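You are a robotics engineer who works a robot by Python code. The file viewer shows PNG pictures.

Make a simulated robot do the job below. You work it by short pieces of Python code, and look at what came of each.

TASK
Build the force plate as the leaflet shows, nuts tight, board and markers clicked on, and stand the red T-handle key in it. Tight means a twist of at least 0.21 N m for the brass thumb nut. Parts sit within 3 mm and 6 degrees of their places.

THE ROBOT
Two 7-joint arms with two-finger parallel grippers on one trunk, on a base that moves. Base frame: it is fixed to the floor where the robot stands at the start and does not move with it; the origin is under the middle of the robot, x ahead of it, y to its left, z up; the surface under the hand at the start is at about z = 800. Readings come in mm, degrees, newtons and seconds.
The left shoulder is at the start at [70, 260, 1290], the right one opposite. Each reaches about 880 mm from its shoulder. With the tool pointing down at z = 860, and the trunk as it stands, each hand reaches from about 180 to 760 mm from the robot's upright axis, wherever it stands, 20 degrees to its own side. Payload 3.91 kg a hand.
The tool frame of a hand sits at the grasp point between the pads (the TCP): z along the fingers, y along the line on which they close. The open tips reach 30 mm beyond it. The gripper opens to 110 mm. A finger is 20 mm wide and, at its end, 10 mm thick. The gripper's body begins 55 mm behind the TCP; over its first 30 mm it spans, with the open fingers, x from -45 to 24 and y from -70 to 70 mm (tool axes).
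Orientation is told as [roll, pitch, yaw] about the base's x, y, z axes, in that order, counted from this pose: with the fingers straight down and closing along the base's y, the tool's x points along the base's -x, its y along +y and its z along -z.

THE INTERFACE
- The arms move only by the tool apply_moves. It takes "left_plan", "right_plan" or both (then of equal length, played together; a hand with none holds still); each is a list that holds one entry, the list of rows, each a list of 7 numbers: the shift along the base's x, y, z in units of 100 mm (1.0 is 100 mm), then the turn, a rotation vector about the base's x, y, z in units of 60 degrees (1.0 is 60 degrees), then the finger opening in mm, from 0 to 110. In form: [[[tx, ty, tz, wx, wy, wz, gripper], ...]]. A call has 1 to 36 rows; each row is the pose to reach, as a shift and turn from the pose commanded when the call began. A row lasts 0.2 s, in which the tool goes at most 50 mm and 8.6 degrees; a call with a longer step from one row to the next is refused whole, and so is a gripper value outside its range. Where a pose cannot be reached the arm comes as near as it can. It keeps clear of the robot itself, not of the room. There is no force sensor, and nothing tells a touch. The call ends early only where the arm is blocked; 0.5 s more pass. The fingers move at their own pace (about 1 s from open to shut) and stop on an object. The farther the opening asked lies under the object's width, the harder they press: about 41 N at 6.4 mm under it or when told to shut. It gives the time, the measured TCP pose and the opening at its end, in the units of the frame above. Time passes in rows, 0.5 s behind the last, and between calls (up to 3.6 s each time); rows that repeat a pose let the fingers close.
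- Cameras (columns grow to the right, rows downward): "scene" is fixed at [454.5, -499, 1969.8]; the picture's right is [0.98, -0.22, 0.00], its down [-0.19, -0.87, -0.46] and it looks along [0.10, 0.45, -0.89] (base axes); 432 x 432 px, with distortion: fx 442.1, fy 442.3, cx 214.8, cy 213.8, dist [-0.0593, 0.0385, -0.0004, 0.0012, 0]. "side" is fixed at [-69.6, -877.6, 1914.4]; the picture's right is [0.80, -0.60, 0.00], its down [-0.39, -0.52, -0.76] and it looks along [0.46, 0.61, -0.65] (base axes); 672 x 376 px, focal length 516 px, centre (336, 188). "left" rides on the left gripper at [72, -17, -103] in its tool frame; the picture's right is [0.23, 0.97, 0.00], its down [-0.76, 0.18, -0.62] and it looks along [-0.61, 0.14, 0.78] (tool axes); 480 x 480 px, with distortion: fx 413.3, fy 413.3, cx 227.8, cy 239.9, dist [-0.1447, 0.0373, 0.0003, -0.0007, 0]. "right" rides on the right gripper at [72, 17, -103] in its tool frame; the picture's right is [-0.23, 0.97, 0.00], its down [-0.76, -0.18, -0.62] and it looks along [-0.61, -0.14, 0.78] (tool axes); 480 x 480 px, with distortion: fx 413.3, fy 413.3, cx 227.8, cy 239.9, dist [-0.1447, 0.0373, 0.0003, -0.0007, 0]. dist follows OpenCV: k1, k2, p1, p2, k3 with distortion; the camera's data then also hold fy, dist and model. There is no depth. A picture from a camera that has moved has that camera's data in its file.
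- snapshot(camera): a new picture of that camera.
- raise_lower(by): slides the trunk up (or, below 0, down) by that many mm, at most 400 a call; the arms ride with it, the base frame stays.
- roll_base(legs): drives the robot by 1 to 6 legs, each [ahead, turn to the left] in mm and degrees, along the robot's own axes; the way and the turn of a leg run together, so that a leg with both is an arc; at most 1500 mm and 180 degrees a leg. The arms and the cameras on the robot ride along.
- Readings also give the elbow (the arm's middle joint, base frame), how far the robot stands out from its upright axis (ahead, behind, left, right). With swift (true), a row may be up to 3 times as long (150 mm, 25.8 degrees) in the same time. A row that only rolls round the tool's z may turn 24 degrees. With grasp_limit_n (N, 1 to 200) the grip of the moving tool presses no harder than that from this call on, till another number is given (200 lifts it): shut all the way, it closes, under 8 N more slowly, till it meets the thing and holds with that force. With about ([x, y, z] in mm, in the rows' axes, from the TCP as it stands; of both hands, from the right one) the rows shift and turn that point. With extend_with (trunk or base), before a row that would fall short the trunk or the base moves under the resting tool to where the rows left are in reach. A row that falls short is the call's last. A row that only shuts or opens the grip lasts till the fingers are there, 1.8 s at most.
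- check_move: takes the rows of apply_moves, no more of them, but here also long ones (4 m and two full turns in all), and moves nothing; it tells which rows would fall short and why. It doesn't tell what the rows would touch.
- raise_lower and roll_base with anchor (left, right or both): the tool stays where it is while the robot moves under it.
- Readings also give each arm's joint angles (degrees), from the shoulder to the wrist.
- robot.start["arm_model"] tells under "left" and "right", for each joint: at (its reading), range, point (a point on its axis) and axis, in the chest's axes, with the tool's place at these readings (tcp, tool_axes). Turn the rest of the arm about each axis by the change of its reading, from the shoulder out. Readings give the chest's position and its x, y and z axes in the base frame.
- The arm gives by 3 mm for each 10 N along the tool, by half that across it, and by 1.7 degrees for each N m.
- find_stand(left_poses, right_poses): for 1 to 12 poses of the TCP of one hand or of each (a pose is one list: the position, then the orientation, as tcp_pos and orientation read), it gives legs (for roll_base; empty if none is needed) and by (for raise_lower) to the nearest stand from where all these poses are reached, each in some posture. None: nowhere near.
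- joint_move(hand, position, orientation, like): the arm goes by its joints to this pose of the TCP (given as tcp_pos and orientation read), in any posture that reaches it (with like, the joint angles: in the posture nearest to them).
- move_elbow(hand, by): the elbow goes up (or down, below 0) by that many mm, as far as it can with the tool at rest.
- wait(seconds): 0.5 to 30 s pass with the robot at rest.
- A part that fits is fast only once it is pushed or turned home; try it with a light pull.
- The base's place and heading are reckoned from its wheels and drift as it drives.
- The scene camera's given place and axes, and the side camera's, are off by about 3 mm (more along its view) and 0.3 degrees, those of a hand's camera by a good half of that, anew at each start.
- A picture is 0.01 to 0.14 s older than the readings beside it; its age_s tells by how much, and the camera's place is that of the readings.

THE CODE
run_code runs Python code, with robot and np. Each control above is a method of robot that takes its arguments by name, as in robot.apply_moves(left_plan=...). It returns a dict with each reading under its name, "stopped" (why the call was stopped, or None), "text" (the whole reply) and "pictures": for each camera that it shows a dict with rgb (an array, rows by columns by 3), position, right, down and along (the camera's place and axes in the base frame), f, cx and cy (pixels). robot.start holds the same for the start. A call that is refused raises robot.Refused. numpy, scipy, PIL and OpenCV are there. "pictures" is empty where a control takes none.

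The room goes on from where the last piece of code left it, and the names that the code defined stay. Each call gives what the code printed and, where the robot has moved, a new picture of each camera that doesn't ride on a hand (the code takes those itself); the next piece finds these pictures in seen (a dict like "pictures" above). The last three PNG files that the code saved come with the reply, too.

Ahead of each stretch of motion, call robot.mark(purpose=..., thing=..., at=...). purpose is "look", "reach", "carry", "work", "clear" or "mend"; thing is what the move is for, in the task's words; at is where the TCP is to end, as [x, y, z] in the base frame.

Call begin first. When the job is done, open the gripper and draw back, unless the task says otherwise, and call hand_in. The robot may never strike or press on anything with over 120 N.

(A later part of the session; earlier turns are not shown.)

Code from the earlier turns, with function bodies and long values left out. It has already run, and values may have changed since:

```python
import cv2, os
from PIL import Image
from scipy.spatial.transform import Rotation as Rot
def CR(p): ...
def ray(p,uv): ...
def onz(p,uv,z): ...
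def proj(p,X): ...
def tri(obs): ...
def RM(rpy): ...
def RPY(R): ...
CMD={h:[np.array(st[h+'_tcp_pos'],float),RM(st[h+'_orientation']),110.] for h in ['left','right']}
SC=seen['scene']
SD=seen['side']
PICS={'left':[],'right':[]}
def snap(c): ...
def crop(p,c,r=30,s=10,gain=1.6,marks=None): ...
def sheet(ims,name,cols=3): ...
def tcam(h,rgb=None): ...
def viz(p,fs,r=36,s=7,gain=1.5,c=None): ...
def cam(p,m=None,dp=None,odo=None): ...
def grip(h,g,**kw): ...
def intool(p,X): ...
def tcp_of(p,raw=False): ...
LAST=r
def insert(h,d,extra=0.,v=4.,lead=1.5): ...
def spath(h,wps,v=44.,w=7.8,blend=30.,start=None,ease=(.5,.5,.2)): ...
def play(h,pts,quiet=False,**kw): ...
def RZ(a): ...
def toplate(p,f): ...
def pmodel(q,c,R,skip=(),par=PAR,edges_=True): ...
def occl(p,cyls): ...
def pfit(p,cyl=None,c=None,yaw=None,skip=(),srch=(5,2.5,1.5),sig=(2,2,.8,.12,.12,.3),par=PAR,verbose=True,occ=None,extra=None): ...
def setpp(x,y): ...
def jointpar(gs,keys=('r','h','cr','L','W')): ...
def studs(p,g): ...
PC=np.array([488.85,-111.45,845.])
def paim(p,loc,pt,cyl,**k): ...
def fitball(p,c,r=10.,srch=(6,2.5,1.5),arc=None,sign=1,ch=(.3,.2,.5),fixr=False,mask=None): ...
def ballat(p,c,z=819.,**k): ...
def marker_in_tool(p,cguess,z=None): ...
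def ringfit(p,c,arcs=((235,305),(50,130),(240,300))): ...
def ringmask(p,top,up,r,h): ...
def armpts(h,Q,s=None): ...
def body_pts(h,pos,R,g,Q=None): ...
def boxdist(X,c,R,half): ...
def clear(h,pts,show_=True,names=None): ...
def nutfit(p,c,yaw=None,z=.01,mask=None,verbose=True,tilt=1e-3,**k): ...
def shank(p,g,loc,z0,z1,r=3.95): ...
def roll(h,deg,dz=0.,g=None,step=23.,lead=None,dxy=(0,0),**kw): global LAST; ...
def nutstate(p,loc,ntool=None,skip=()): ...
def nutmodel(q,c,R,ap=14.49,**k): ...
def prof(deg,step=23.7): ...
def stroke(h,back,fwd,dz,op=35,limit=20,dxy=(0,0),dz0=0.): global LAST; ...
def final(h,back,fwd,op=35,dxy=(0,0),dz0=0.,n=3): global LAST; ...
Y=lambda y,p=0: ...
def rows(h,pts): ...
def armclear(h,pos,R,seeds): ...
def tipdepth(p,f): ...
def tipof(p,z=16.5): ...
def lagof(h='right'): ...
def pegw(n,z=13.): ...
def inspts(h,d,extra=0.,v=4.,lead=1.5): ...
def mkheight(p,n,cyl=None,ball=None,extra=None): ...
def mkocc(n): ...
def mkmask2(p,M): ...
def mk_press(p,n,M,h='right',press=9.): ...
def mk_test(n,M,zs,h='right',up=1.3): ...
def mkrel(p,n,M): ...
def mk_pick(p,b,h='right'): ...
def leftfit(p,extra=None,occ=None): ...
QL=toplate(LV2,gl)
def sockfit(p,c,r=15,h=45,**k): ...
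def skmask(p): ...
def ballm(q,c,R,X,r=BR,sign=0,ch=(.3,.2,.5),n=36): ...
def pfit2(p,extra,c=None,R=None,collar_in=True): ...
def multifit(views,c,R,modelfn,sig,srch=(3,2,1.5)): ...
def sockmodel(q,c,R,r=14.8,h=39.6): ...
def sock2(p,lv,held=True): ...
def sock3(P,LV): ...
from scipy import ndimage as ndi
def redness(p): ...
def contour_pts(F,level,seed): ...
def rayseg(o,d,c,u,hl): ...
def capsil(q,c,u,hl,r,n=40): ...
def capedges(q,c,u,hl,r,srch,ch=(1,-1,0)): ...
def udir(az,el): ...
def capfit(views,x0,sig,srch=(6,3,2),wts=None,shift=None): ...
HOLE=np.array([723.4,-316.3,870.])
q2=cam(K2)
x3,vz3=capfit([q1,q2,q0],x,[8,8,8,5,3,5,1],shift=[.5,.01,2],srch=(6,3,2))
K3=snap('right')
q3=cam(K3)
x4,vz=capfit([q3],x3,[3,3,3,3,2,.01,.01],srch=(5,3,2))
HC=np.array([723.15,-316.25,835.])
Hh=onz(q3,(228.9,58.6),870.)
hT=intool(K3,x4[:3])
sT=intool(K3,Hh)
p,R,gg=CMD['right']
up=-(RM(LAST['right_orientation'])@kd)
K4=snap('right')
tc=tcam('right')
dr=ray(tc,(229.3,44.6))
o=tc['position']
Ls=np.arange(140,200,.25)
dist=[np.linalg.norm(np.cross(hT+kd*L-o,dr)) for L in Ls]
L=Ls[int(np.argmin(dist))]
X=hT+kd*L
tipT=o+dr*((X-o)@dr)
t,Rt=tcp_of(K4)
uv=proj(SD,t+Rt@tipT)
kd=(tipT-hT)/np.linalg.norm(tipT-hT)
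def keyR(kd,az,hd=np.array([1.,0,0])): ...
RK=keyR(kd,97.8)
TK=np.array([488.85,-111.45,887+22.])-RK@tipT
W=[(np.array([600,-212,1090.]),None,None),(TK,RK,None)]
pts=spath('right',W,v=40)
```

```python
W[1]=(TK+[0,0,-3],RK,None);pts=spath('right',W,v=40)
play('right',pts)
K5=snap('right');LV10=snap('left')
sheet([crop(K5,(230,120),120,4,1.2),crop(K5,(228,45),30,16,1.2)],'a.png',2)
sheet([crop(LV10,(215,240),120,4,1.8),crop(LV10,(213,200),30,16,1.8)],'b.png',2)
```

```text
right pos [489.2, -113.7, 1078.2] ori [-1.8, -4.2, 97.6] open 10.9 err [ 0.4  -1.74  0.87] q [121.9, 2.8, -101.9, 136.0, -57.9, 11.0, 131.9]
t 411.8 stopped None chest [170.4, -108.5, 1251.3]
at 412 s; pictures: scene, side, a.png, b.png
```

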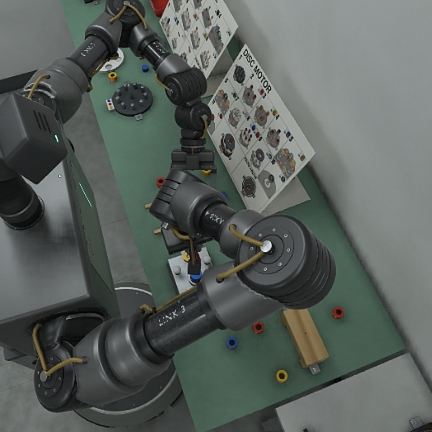

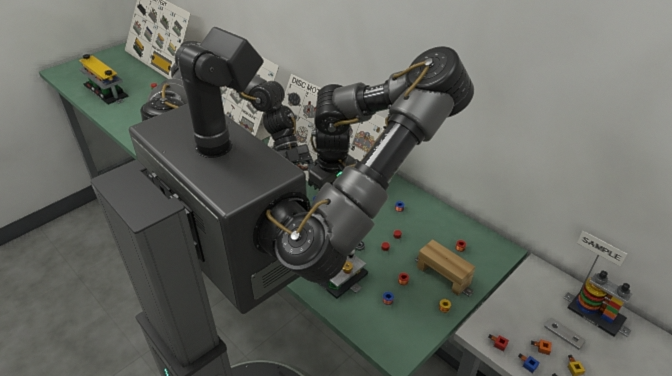

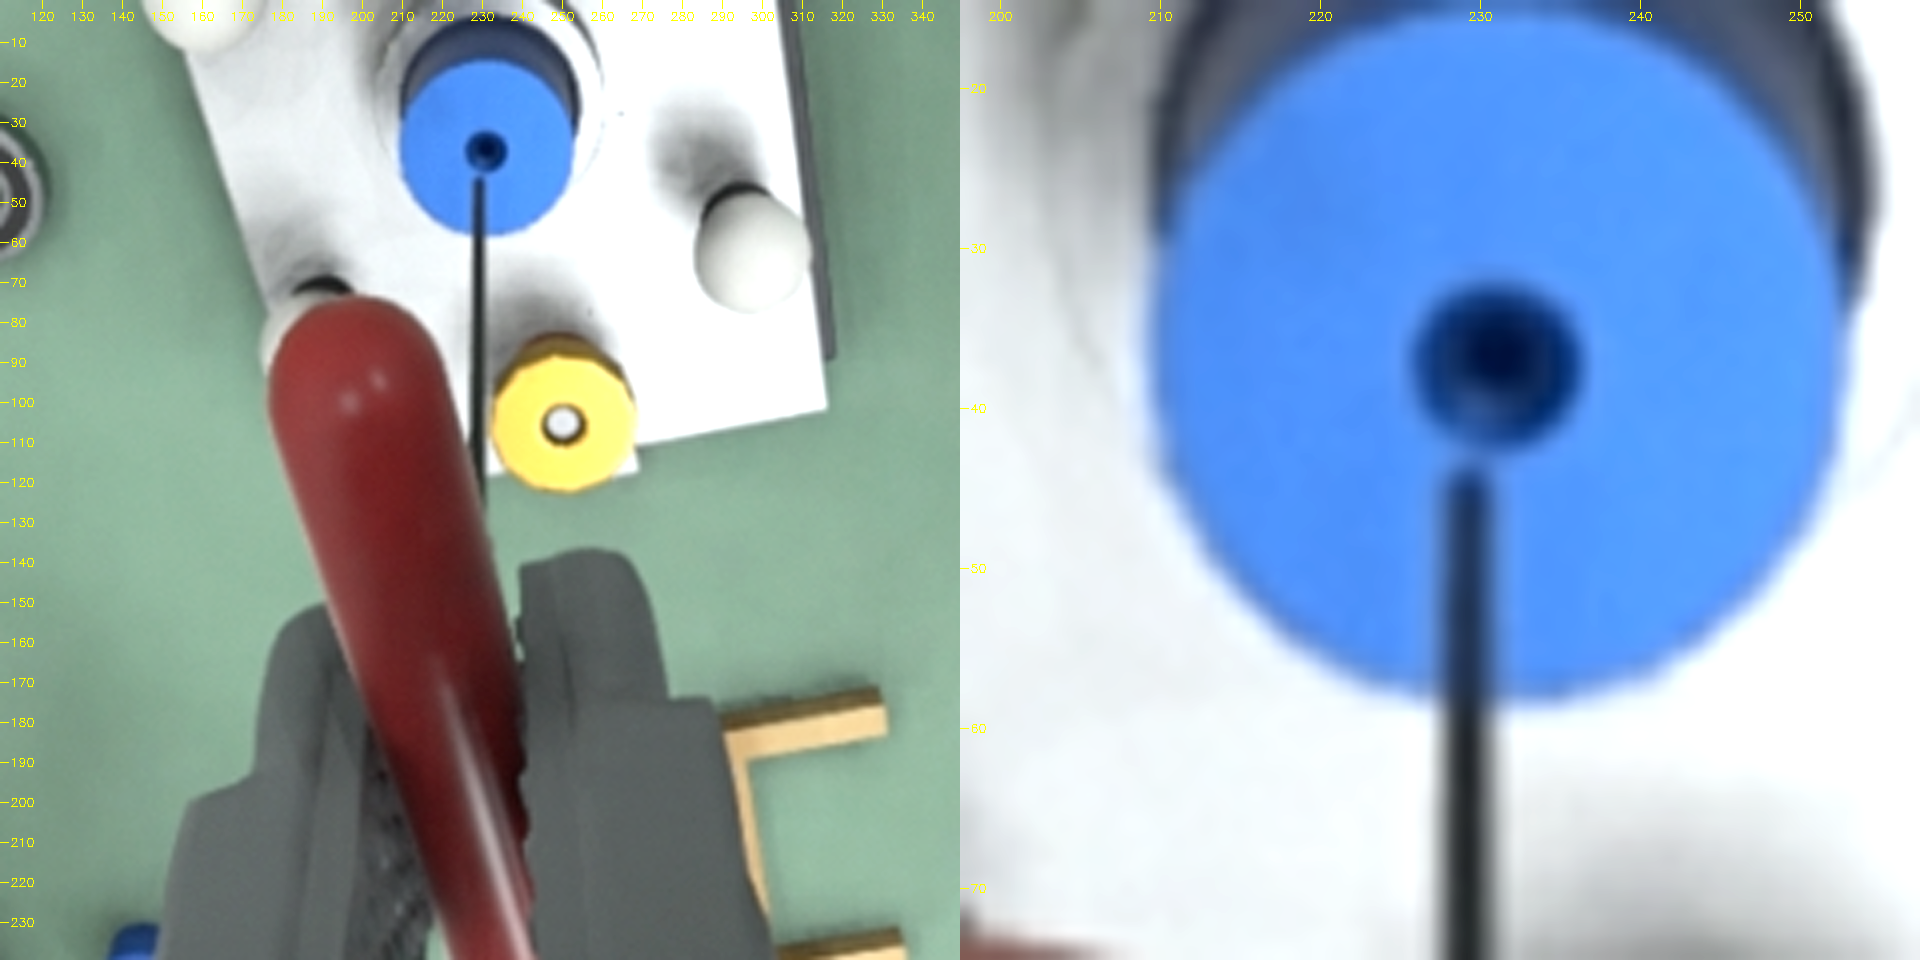

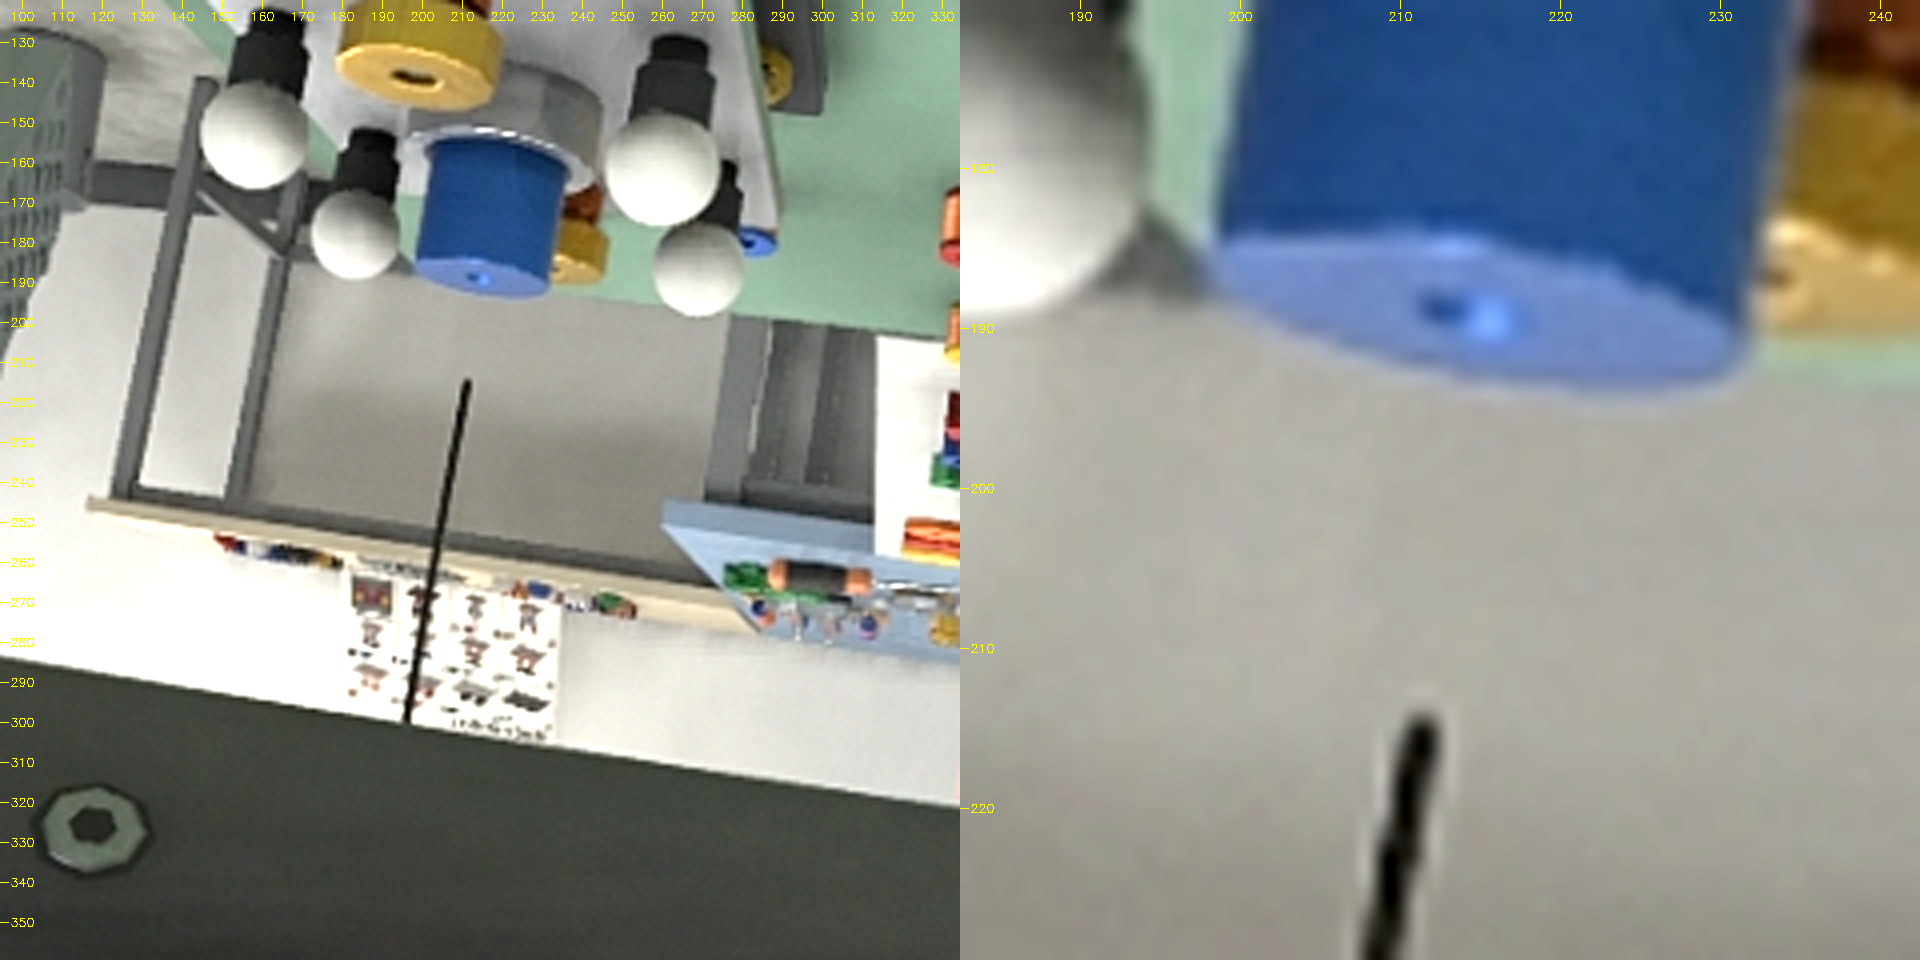

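```python
def linefit(p,uv0,uv1,n=30,w=4):
    uv0,uv1=np.array(uv0,float),np.array(uv1,float);t=(uv1-uv0)/np.linalg.norm(uv1-uv0);nr=np.array([-t[1],t[0]]);F=p['rgb'].astype(float).mean(2);s=np.arange(-w,w+.01,.25);out=[]
    for c in np.linspace(uv0,uv1,n):
        X=c+s[:,None]*nr;v=ndi.map_coordinates(F,[X[:,1],X[:,0]],order=1);bg=np.linspace(v[:3].mean(),v[-3:].mean(),len(s));d=np.clip(1-v/bg-.25,0,None)
        if d.max()>.15: out.append(c+nr*(d@s)/d.sum())
    return np.array(out)
def keyrel(K,LV,fun,tipR,tipL,topL,funL=(214.6,188.8)):
    g=dict(c=PC.copy(),R=RZ(97.8));QR=toplate(K,g);F0=np.array([0,0,42.])
    QR['position']=QR['position']+(F0-onz(QR,fun,42.))
    Ql=dict(QL,rgb=LV['rgb']);print('left funnel predicted',proj(Ql,F0));dl=proj(Ql,F0)-np.array(funL)
    X,res=tri([(QR,np.array(tipR,float)),(Ql,np.array(tipL)+dl)]);print('tip rel funnel',X-F0,res)
    E=linefit(LV,np.array(tipL)+.04*(np.array(topL)-np.array(tipL)),topL);D=ray(Ql,E+dl);n=np.linalg.svd(D)[2][-1]
    ER=linefit(K,np.array(tipR)+[0,3],(228.9,100));n2=np.linalg.svd(ray(QR,ER))[2][-1]
    t,Rt=tcp_of(K);u=-(g['R'].T@Rt@kd);print('tilt by hand pose (x,y deg)',np.degrees(u[:2]))
    # left view: tilt across its line of sight, given the tilt along it
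    uy=-(n[2]+n[0]*u[0])/n[1];print('left-view tilt y',np.degrees(uy))
    hp=QR['position']+CR(QR)@(CR(tcam('right')).T@(hT-tcam('right')['position']));v=hp-X;print('handle-tip',v,np.linalg.norm(v),np.degrees(v[:2]/v[2]))
    return X-F0,g
rel,g=keyrel(K5,LV10,(231.1,37.4),(229.3,44.9),(211.5,214.4),(197,296))
```

```text
left funnel predicted [213.86 189.5 ]
tip rel funnel [-1.81 -0.6  22.2 ] [array([0., 0.]), array([0., 0.])]
tilt by hand pose (x,y deg) [0.19 0.38]
left-view tilt y 0.5465698652076396
handle-tip [  0.28   1.14 162.48] 162.480918645947 [0.1 0.4]
at 412 s; pictures: none, as the robot has not moved
```

```python
p,R,gg=CMD['right'];Rp=g['R']
dR=Rot.from_rotvec(Rp@np.radians([.45,-.15,0])).as_matrix();R2=dR@R
p2=p+R@tipT-R2@tipT+Rp@np.array([1.6,.6,0])+[0,0,-18.5];d=p2-p;print(d)
play('right',[(p+d*[.7,.7,.4],R2,gg),(p+d*[1,1,.82],R2,gg),(p2,R2,gg)])
K6=snap('right');LV11=snap('left')
sheet([crop(K6,(228,45),30,16,1.2),crop(LV11,(213,200),30,16,1.8)],'a.png',2)
```

```text
[  0.58   1.24 -18.51]
right pos [490.2, -110.8, 1059.3] ori [-1.2, -4.4, 97.6] open 10.9 err [ 0.81 -0.08  0.48] q [119.2, 1.7, -103.6, 135.6, -58.1, 8.1, 131.4]
t 412.8 stopped None chest [170.3, -108.2, 1251.3]
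at 413 s; pictures: scene, side, a.png
```

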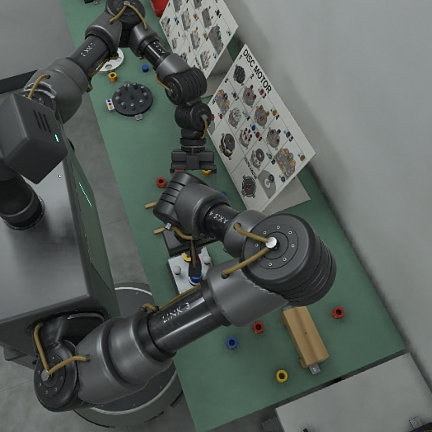

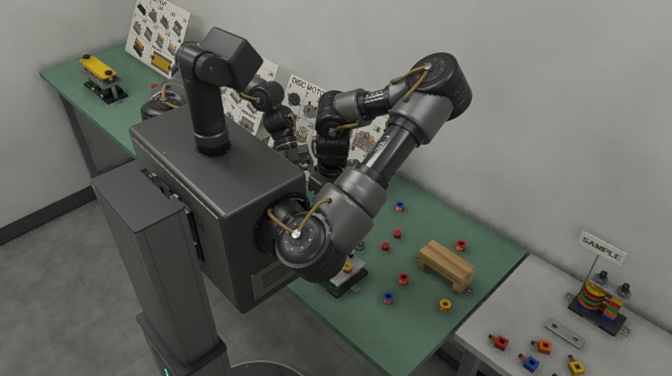

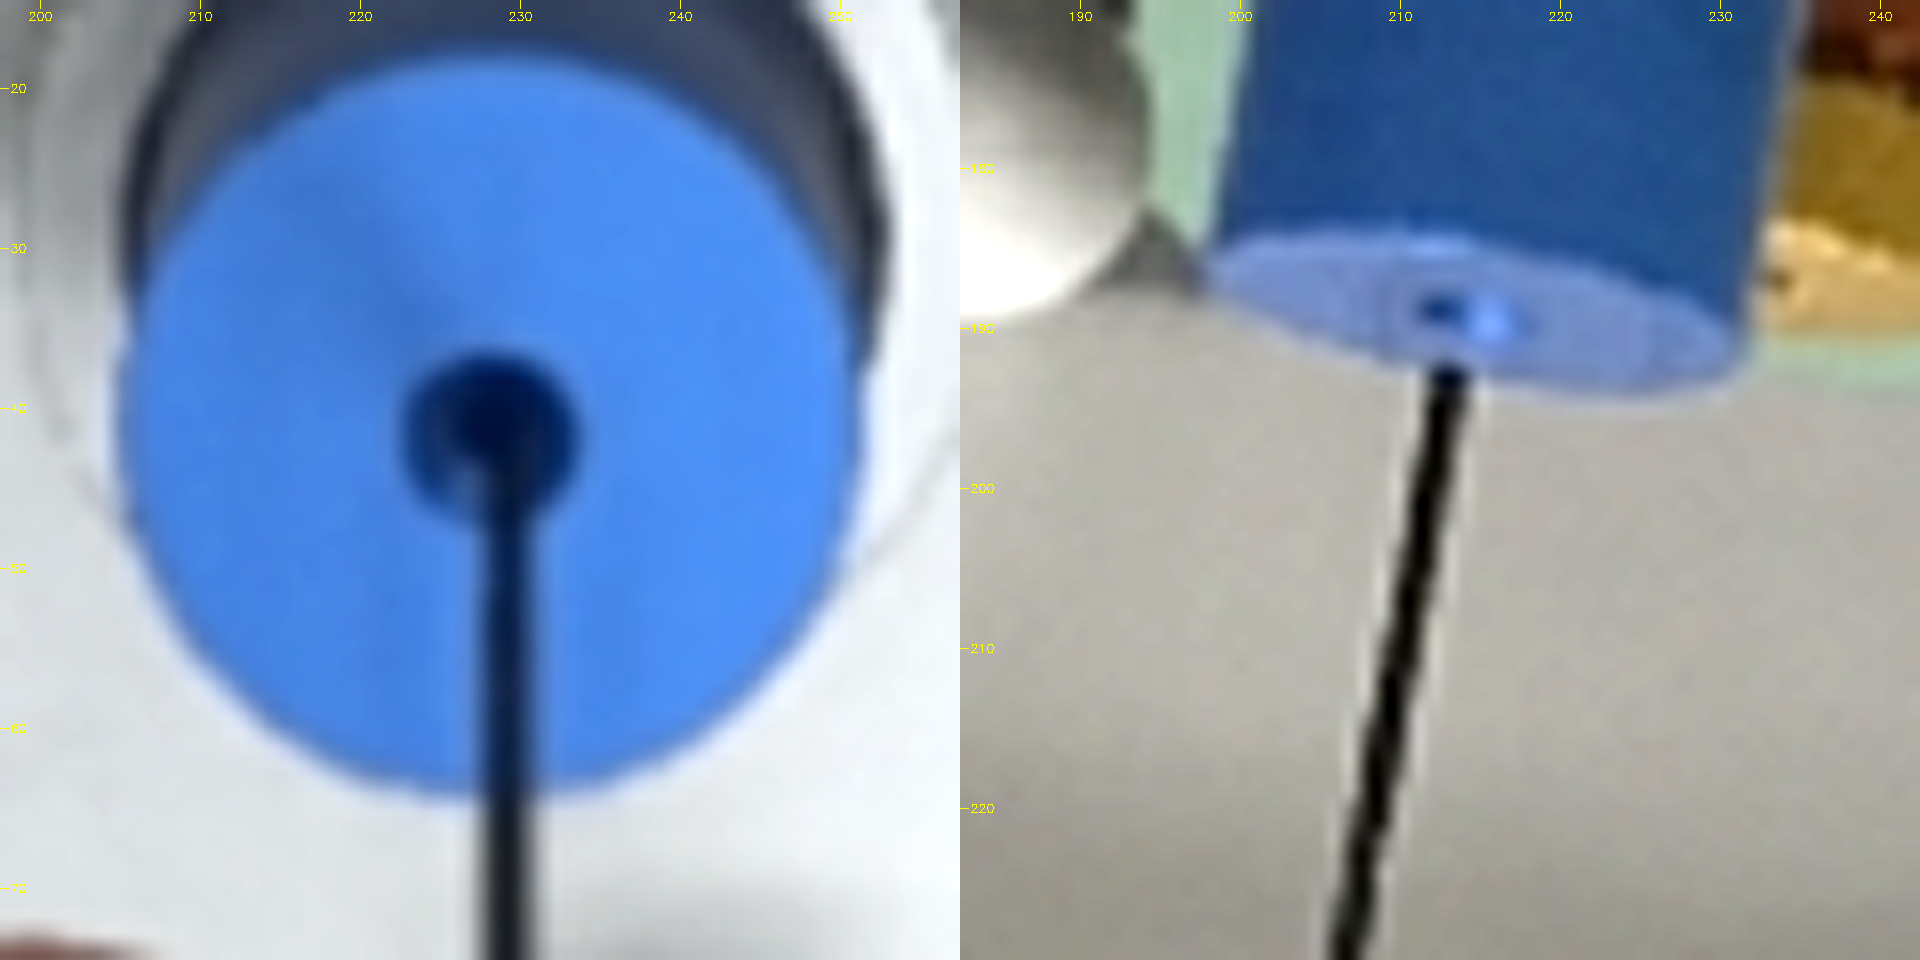

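```python
rel,g=keyrel(K6,LV11,(228.2,41.9),(229.3,44.9),(213.2,192.4),(196.5,290))
d=g['R']@np.array([-rel[0]*.8,-rel[1]*.8,0])+[0,0,-(rel[2]+8)];print(d)
assert np.hypot(*rel[:2])<2.5
z0=LAST['right_tcp_pos'][2];ZF=z0-rel[2]   # TCP height with the tip at the socket's top
r=insert('right',d,0,v=3,lead=1.0);dz=z0-r['right_tcp_pos'][2];print('down',dz,'asked',-d[2])
if dz>-d[2]-1.6:
    r=insert('right',[0,0,-17],0,v=4.5,lead=4);print('depth',ZF-r['right_tcp_pos'][2])
K7=snap('right');LV12=snap('left')
sheet([crop(K7,(228,70),60,8,1.2),crop(LV12,(213,220),60,8,1.8)],'a.png',2)
```

```text
left funnel predicted [213.86 189.5 ]
tip rel funnel [0.97 0.45 3.53] [array([-0.1, -0. ]), array([-0., -0.])]
tilt by hand pose (x,y deg) [ 0.   -0.02]
left-view tilt y 0.08364178542352739
handle-tip [  0.25  -0.07 160.87] 160.86886700435994 [ 0.09 -0.03]
[  0.46  -0.72 -11.53]
right pos [489.7, -110.5, 1049.3] ori [-1.2, -4.4, 97.6] open 10.9 err [-0.15  0.94  2.01] q [118.4, 0.9, -105.3, 135.5, -57.3, 6.2, 131.3]
t 414.0 stopped None chest [169.1, -110.0, 1251.7]
down 10.0 asked 11.526215291208324
right pos [489.5, -113.0, 1030.1] ori [-1.3, -4.4, 97.5] open 10.9 err [-0.35 -1.56 -0.19] q [116.0, 0.1, -107.0, 135.6, -57.6, 3.0, 131.2]
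t 415.3 stopped None chest [169.0, -109.9, 1251.7]
depth 25.6737847087918
at 415 s; pictures: scene, side, a.png
```

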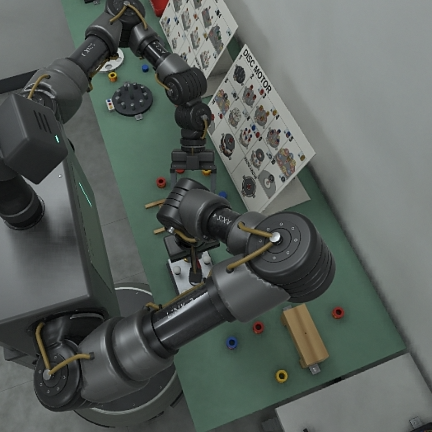

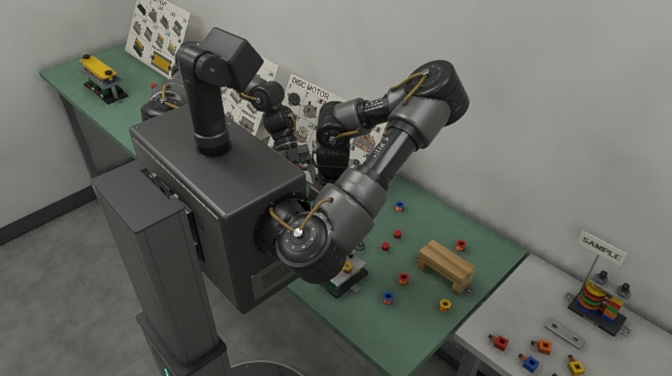

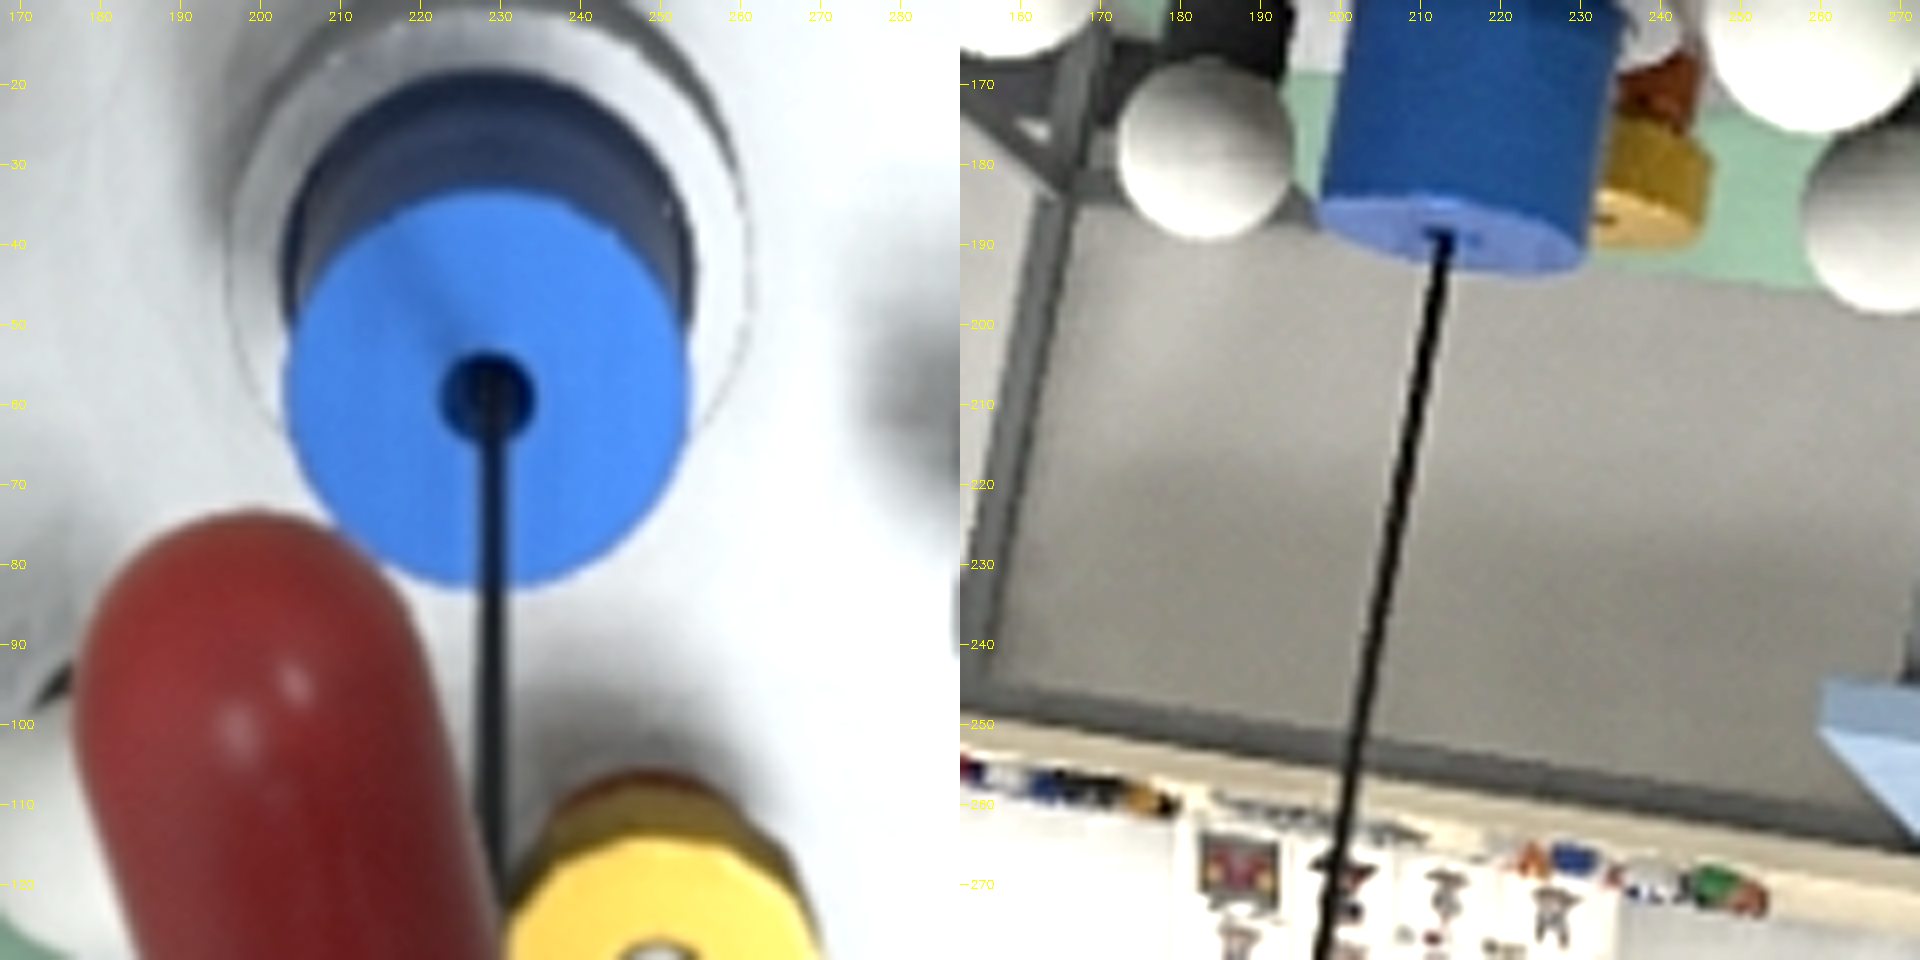

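```python
r=insert('right',[0,0.4,-11],0,v=3,lead=3);print('depth',ZF-r['right_tcp_pos'][2])
K8=snap('right');LV13=snap('left')
sheet([crop(K8,(228,70),60,8,1.2),crop(LV13,(213,220),60,8,1.8)],'a.png',2)
```

```text
right pos [487.7, -111.1, 1024.7] ori [-1.4, -4.4, 97.5] open 10.9 err [-2.15 -0.06  5.41] q [114.8, -0.3, -107.7, 135.3, -57.8, 1.7, 130.9]
t 416.4 stopped None chest [170.7, -109.5, 1252.5]
depth 31.073784708791663
at 416 s; pictures: scene, side, a.png
```

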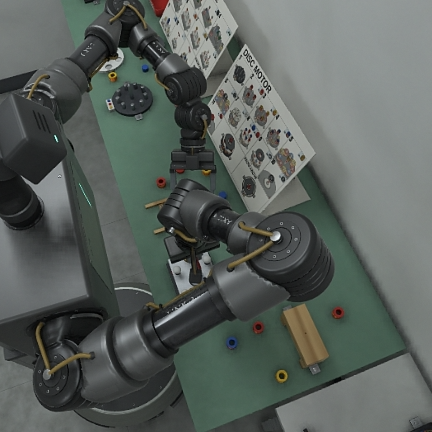

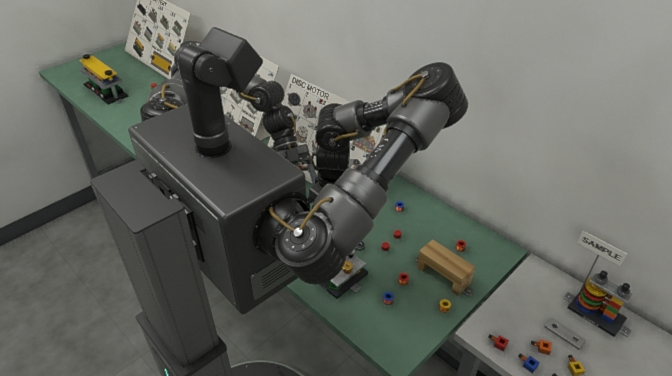

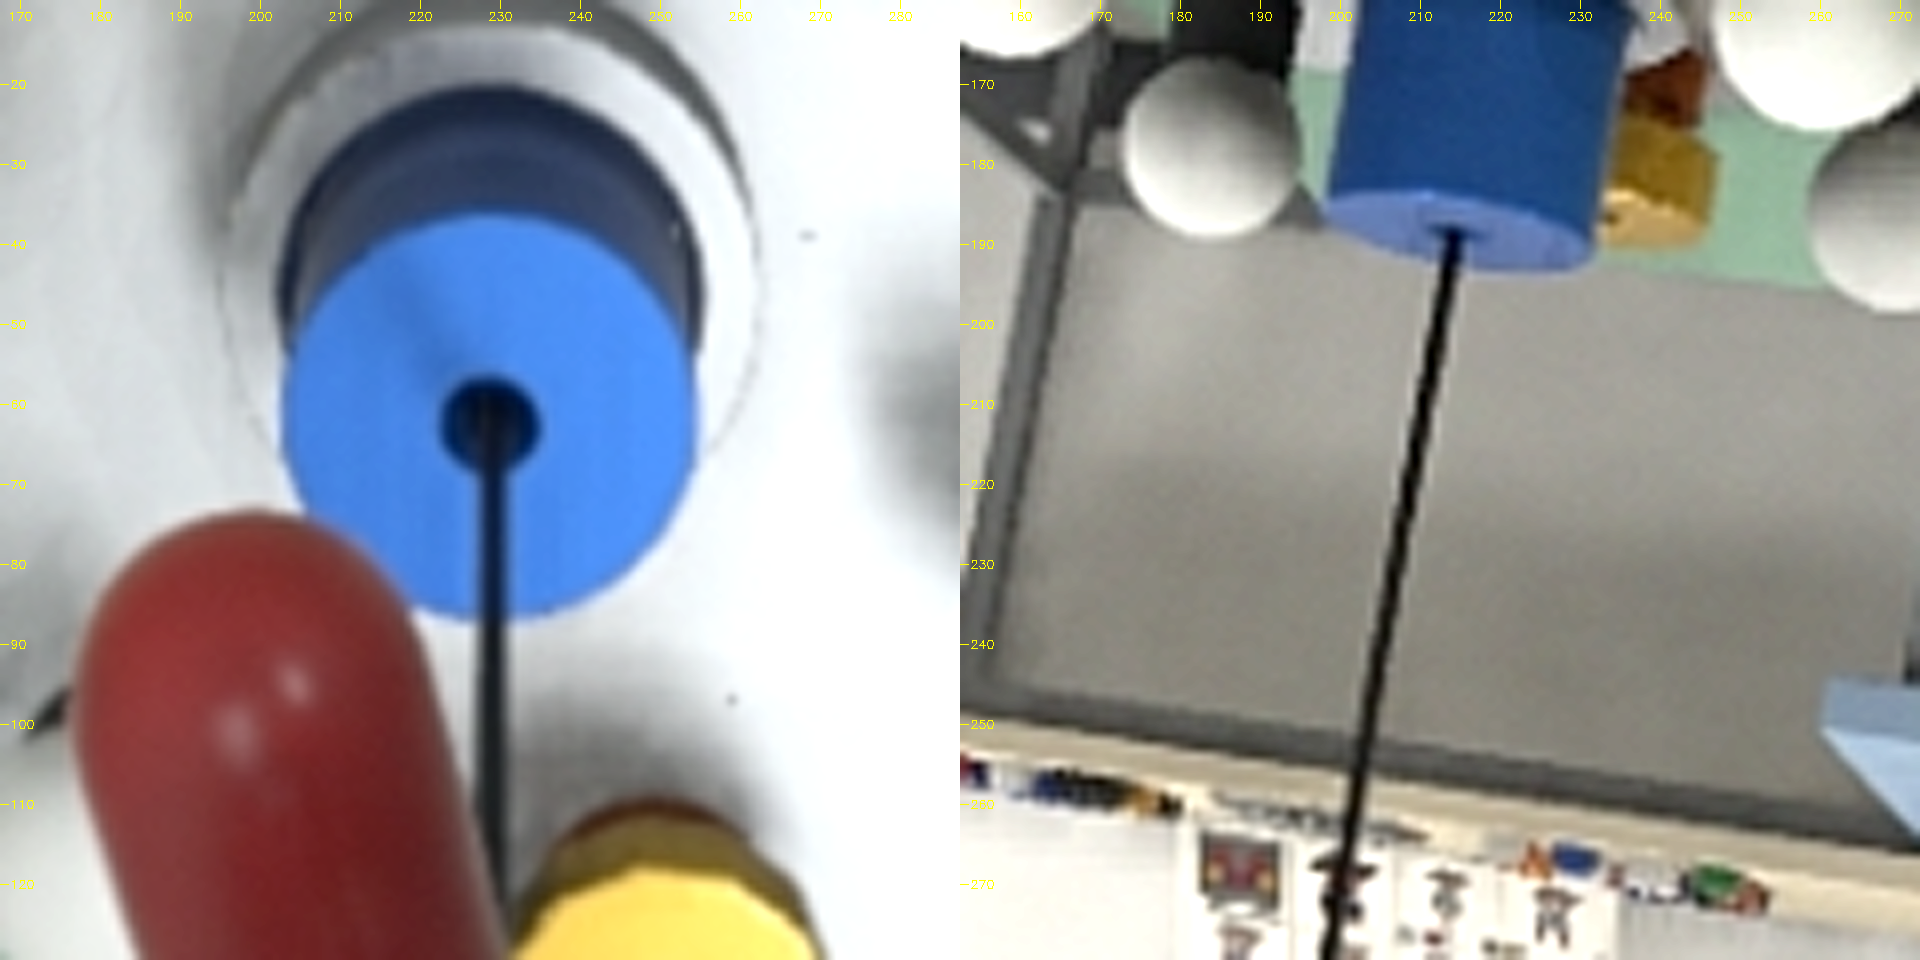

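```python
dr=ray(tc,(228.9,62.8));Ls=np.arange(100,170,.25);dist=[np.linalg.norm(np.cross(hT+kd*L-o,dr)) for L in Ls];print('handle to funnel',Ls[int(np.argmin(dist))],min(dist))
p,R,gg=CMD['right'];p1=p+[0,0,4.2]
robot.mark(purpose='clear',thing='red T-handle key',at=[float(v) for v in p1+[0,0,70]])
play('right',[(p+[0,0,2.5],R,gg),(p1,R,gg),(p1,R,9),(p1,R,13),(p1,R,17),(p1,R,26),(p1,R,42),(p1,R,42)])
K9=snap('right');LV14=snap('left');q9=cam(K9)
t,Rt=tcp_of(K9);x9,vz=capfit([q9],[*(t+Rt@hT),97.7,0,36.15,6.0],[6,6,3,4,3,.01,.01],srch=(14,6,3,2))
print('in tool',intool(K9,x9[:3]))
sheet([viz(K9,vz[0],160,3,1.2,c=(230,160)),crop(LV14,(213,220),120,4,1.8)],'a.png',2)
```

```text
handle to funnel 128.25 0.15642823806256861
right pos [488.4, -111.8, 1024.8] ori [-1.2, -4.3, 97.5] open 41.6 err [-1.45 -0.76  1.31] q [115.1, -0.3, -107.4, 135.3, -57.9, 2.2, 131.0]
t 418.9 stopped None chest [170.0, -108.9, 1251.7]
handle [ 493.01 -116.3  1019.86   96.12    0.08   36.15    6.  ] res [(0.0, 0.5)] shifts [[0.0, 0.0, 0.0]]
in tool [ 7.22 -3.59  7.68]
at 419 s; pictures: scene, side, a.png
```

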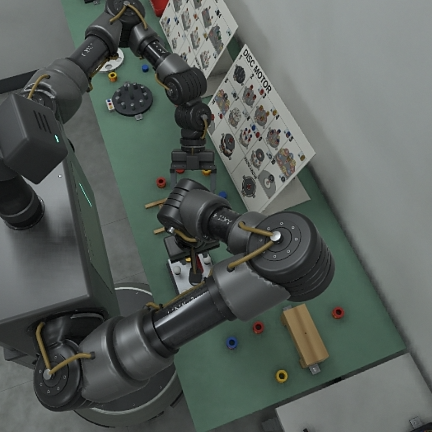

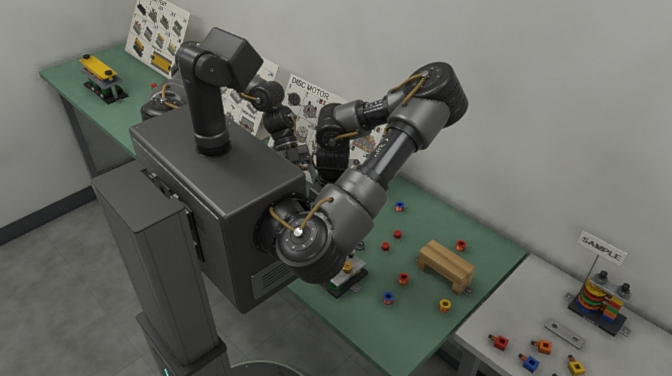

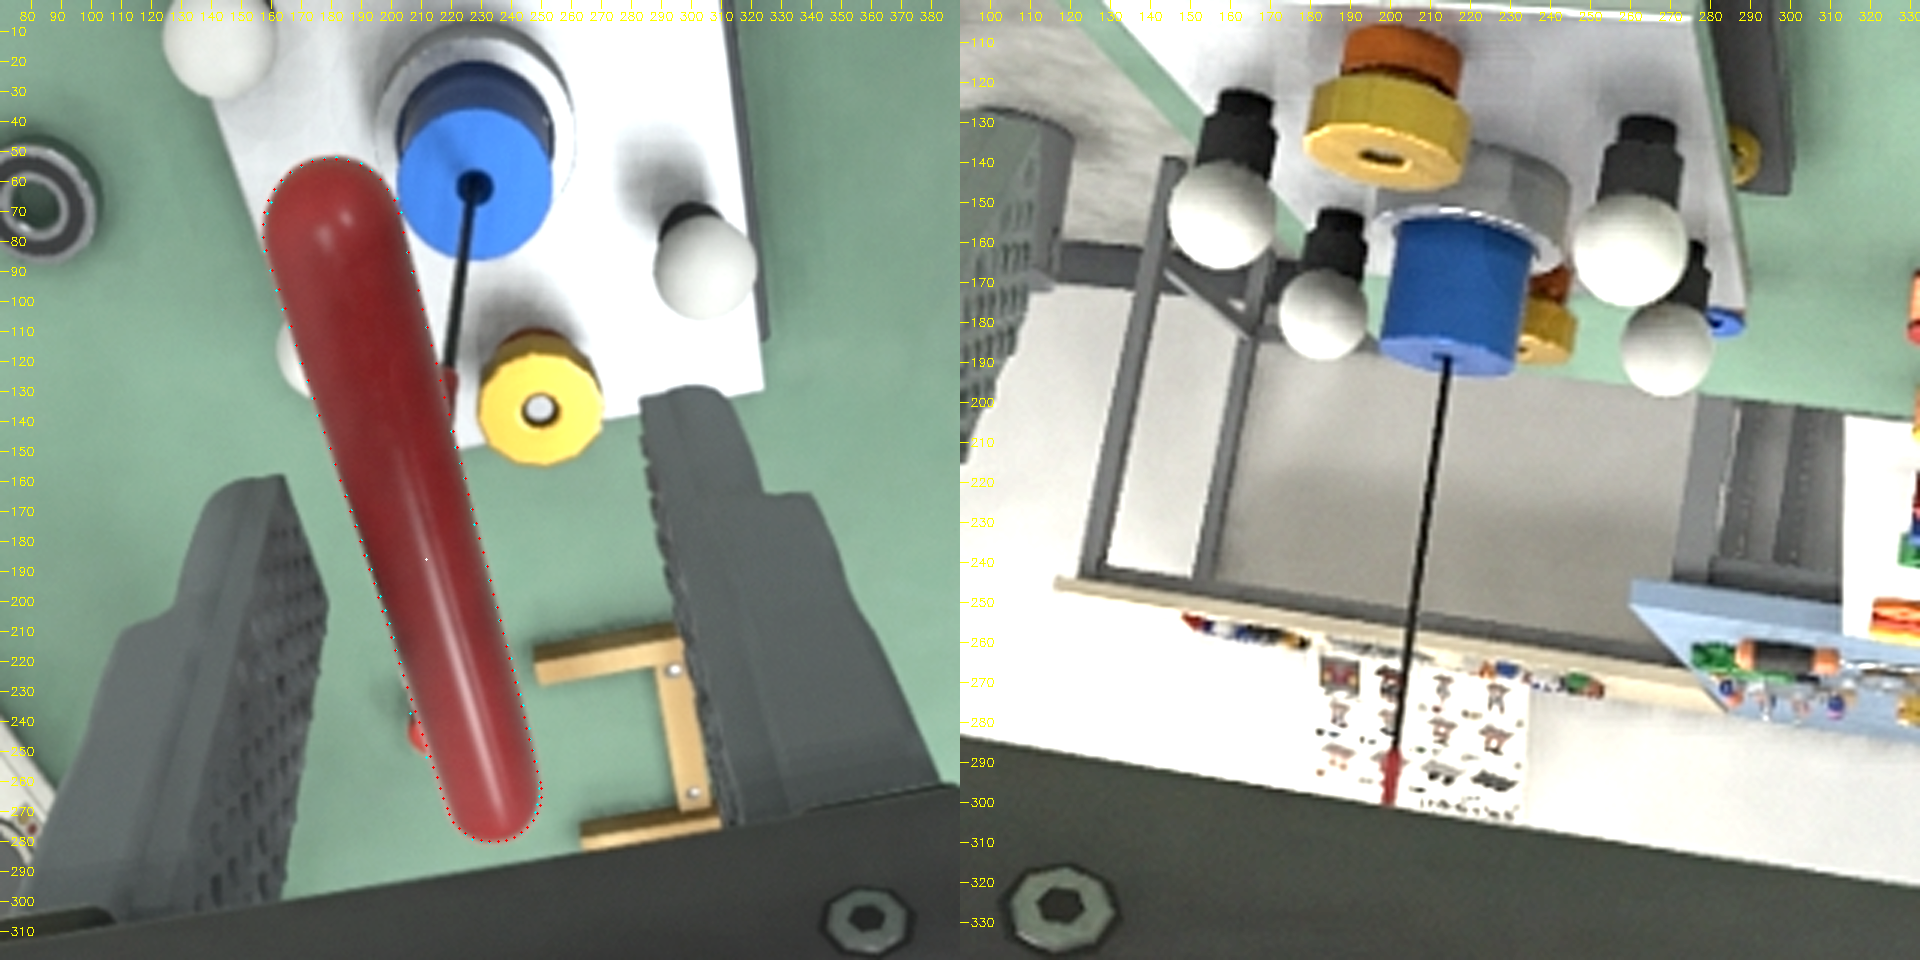

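```python
p,R,gg=CMD['right']
W=[(p+[1,0,78],R,None,25),(np.array([560,-260,1135.]),Y(85,-5),70)]
pts=spath('right',W)
for x_ in pts: print(np.round(x_[0],1),np.round(RPY(x_[1]),1),x_[2])
clear('right',pts,names=['holder','wall','tent'])
robot.mark(purpose='clear',thing='red T-handle key',at=[560,-260,1135])
play('right',pts)
K10=snap('right');LV15=snap('left')
Image.fromarray(np.hstack([cv2.resize(K10['rgb'],None,fx=2,fy=2,interpolation=cv2.INTER_CUBIC),cv2.resize(np.clip(LV15['rgb'][::-1,::-1]*1.5,0,255).astype(np.uint8),None,fx=2,fy=2,interpolation=cv2.INTER_CUBIC)])).save('b.png')
```

```text
[ 490. -111. 1035.] [-1.  -4.4 97.8] 42
[ 490.3 -111.  1058.2] [-1.  -4.4 97.8] 42
[ 491.  -111.8 1081.2] [-1.  -4.4 97.8] 42
[ 498.1 -126.7 1103.4] [-0.9 -4.5 96.6] 70
[ 514.7 -162.4 1113. ] [-0.7 -4.7 93.4] 70
[ 531.5 -198.5 1121.2] [-0.4 -4.8 90.3] 70
[ 548.3 -234.7 1129.3] [-0.2 -4.9 87.2] 70
[ 556.6 -252.8 1133.4] [-0.1 -5.  85.6] 70
[ 560. -260. 1135.] [ 0. -5. 85.] 70
9 rows {'holder': (245, 'fing', 6), 'wall': (296, 'upper', 0), 'tent': (266, 'fing', 6)} end q [ 129.   33. -107.  138.  -64.   23.  117.]
right pos [558.9, -259.1, 1134.6] ori [-0.2, -4.7, 85.0] open 69.6 err [-1.1  0.9 -0.4] q [129.7, 32.6, -107.5, 137.8, -63.7, 23.5, 116.9]
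t 421.1 stopped None chest [170.1, -109.0, 1251.7]
at 421 s; pictures: scene, side, b.png
```

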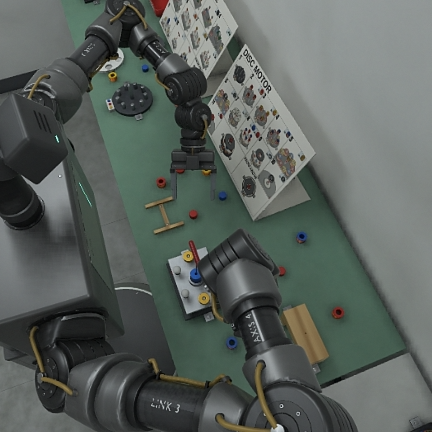

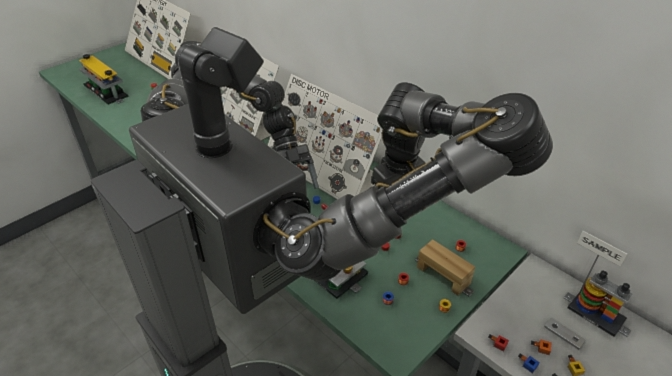

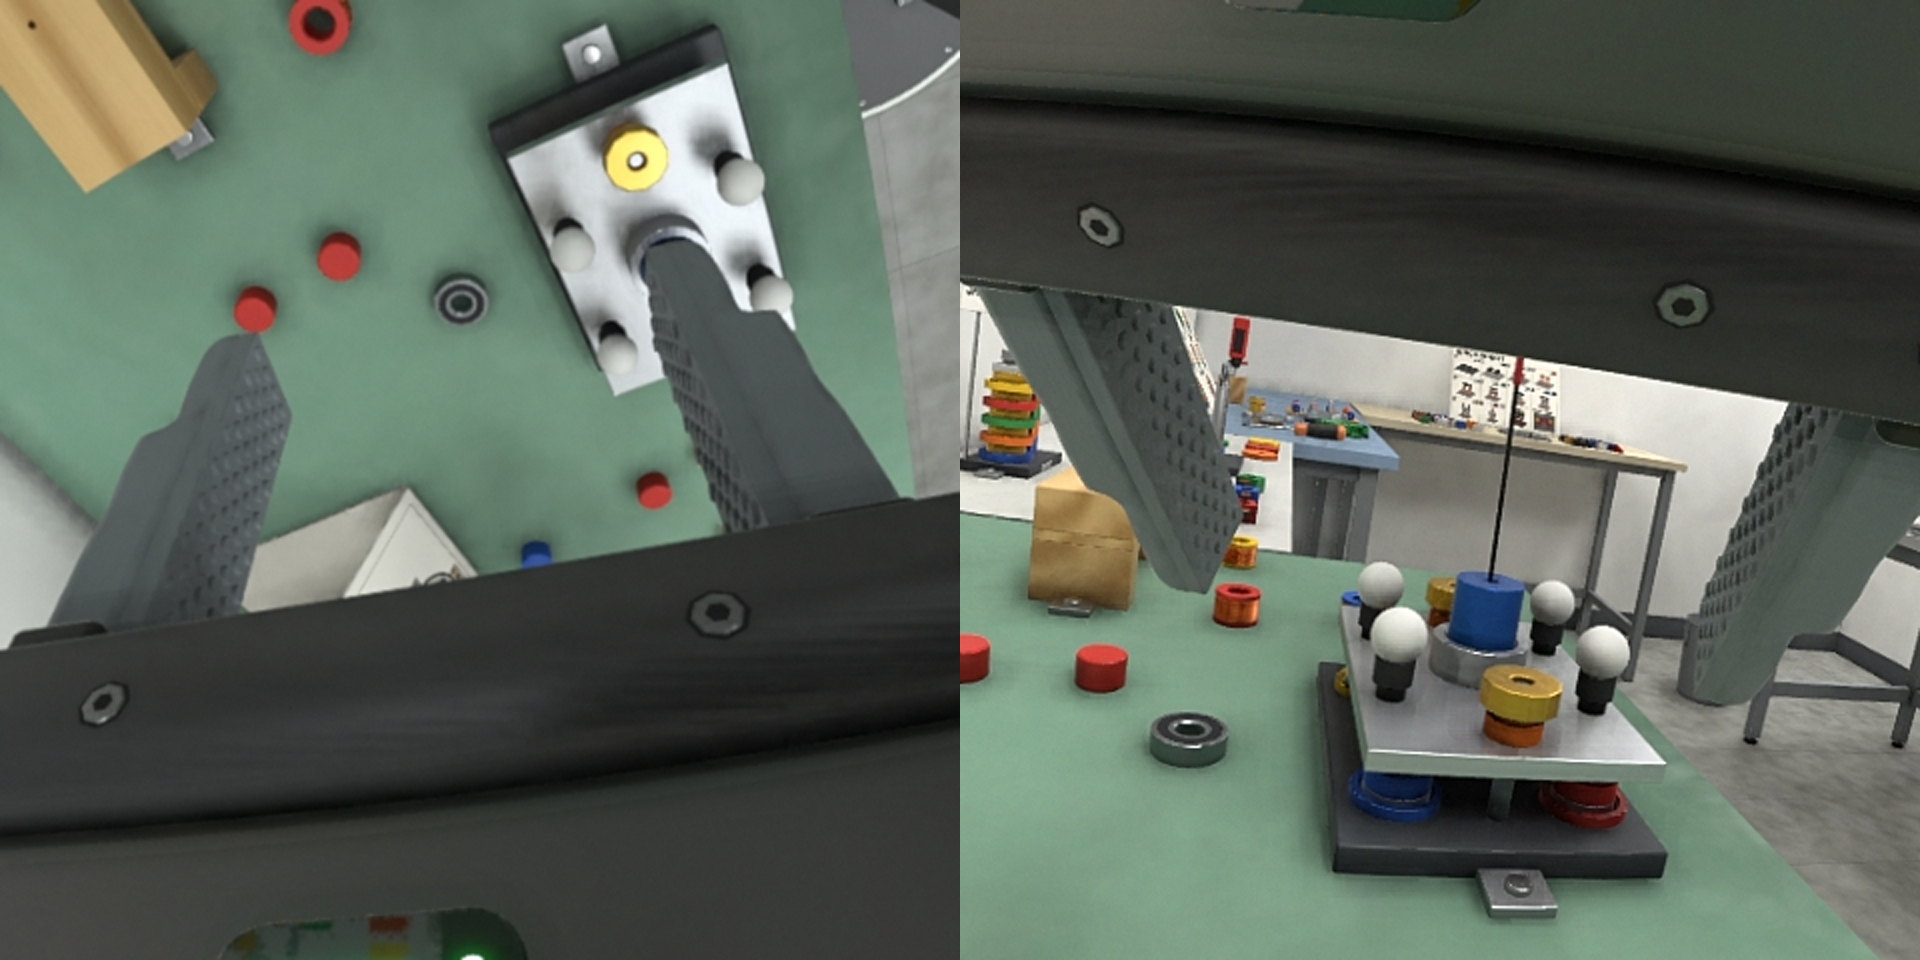

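```python
sc=robot.snapshot(camera='scene')['pictures']['scene'];sd=robot.snapshot(camera='side')['pictures']['side']
up=lambda im,s:cv2.resize(im,None,fx=s,fy=s,interpolation=cv2.INTER_CUBIC)
Image.fromarray(np.hstack([up(robot.start['pictures']['scene']['rgb'],2.2),up(sc['rgb'],2.2)])).save('a.png')
ims=[cv2.putText(cv2.resize(p['rgb'],(320,320)).copy(),h[0]+str(i),(5,25),0,.8,(255,255,0),2) for h in('left','right') for i,p in enumerate(PICS[h][:6])]
sheet(ims,'b.png',6)
U,N=capsil(dict(SC,rgb=sc['rgb']),x9[:3],udir(96.1,2),36.15,6)
sheet([crop(sc,(197,268),45,10,1.4,marks=[(U,(0,255,255))])],'c.png',1)
import glob;print(glob.glob('*.png'))
```

```text
['s3.png', 'r.png', 'a.png', 'c.png', 'sc.png', 's2.png', 'lb_r.png', 's1.png', 'l.png', 'held.png', 'lb.png', 'la_r.png', 'la.png', 'b.png']
at 421 s; pictures: a.png, b.png, c.png
```

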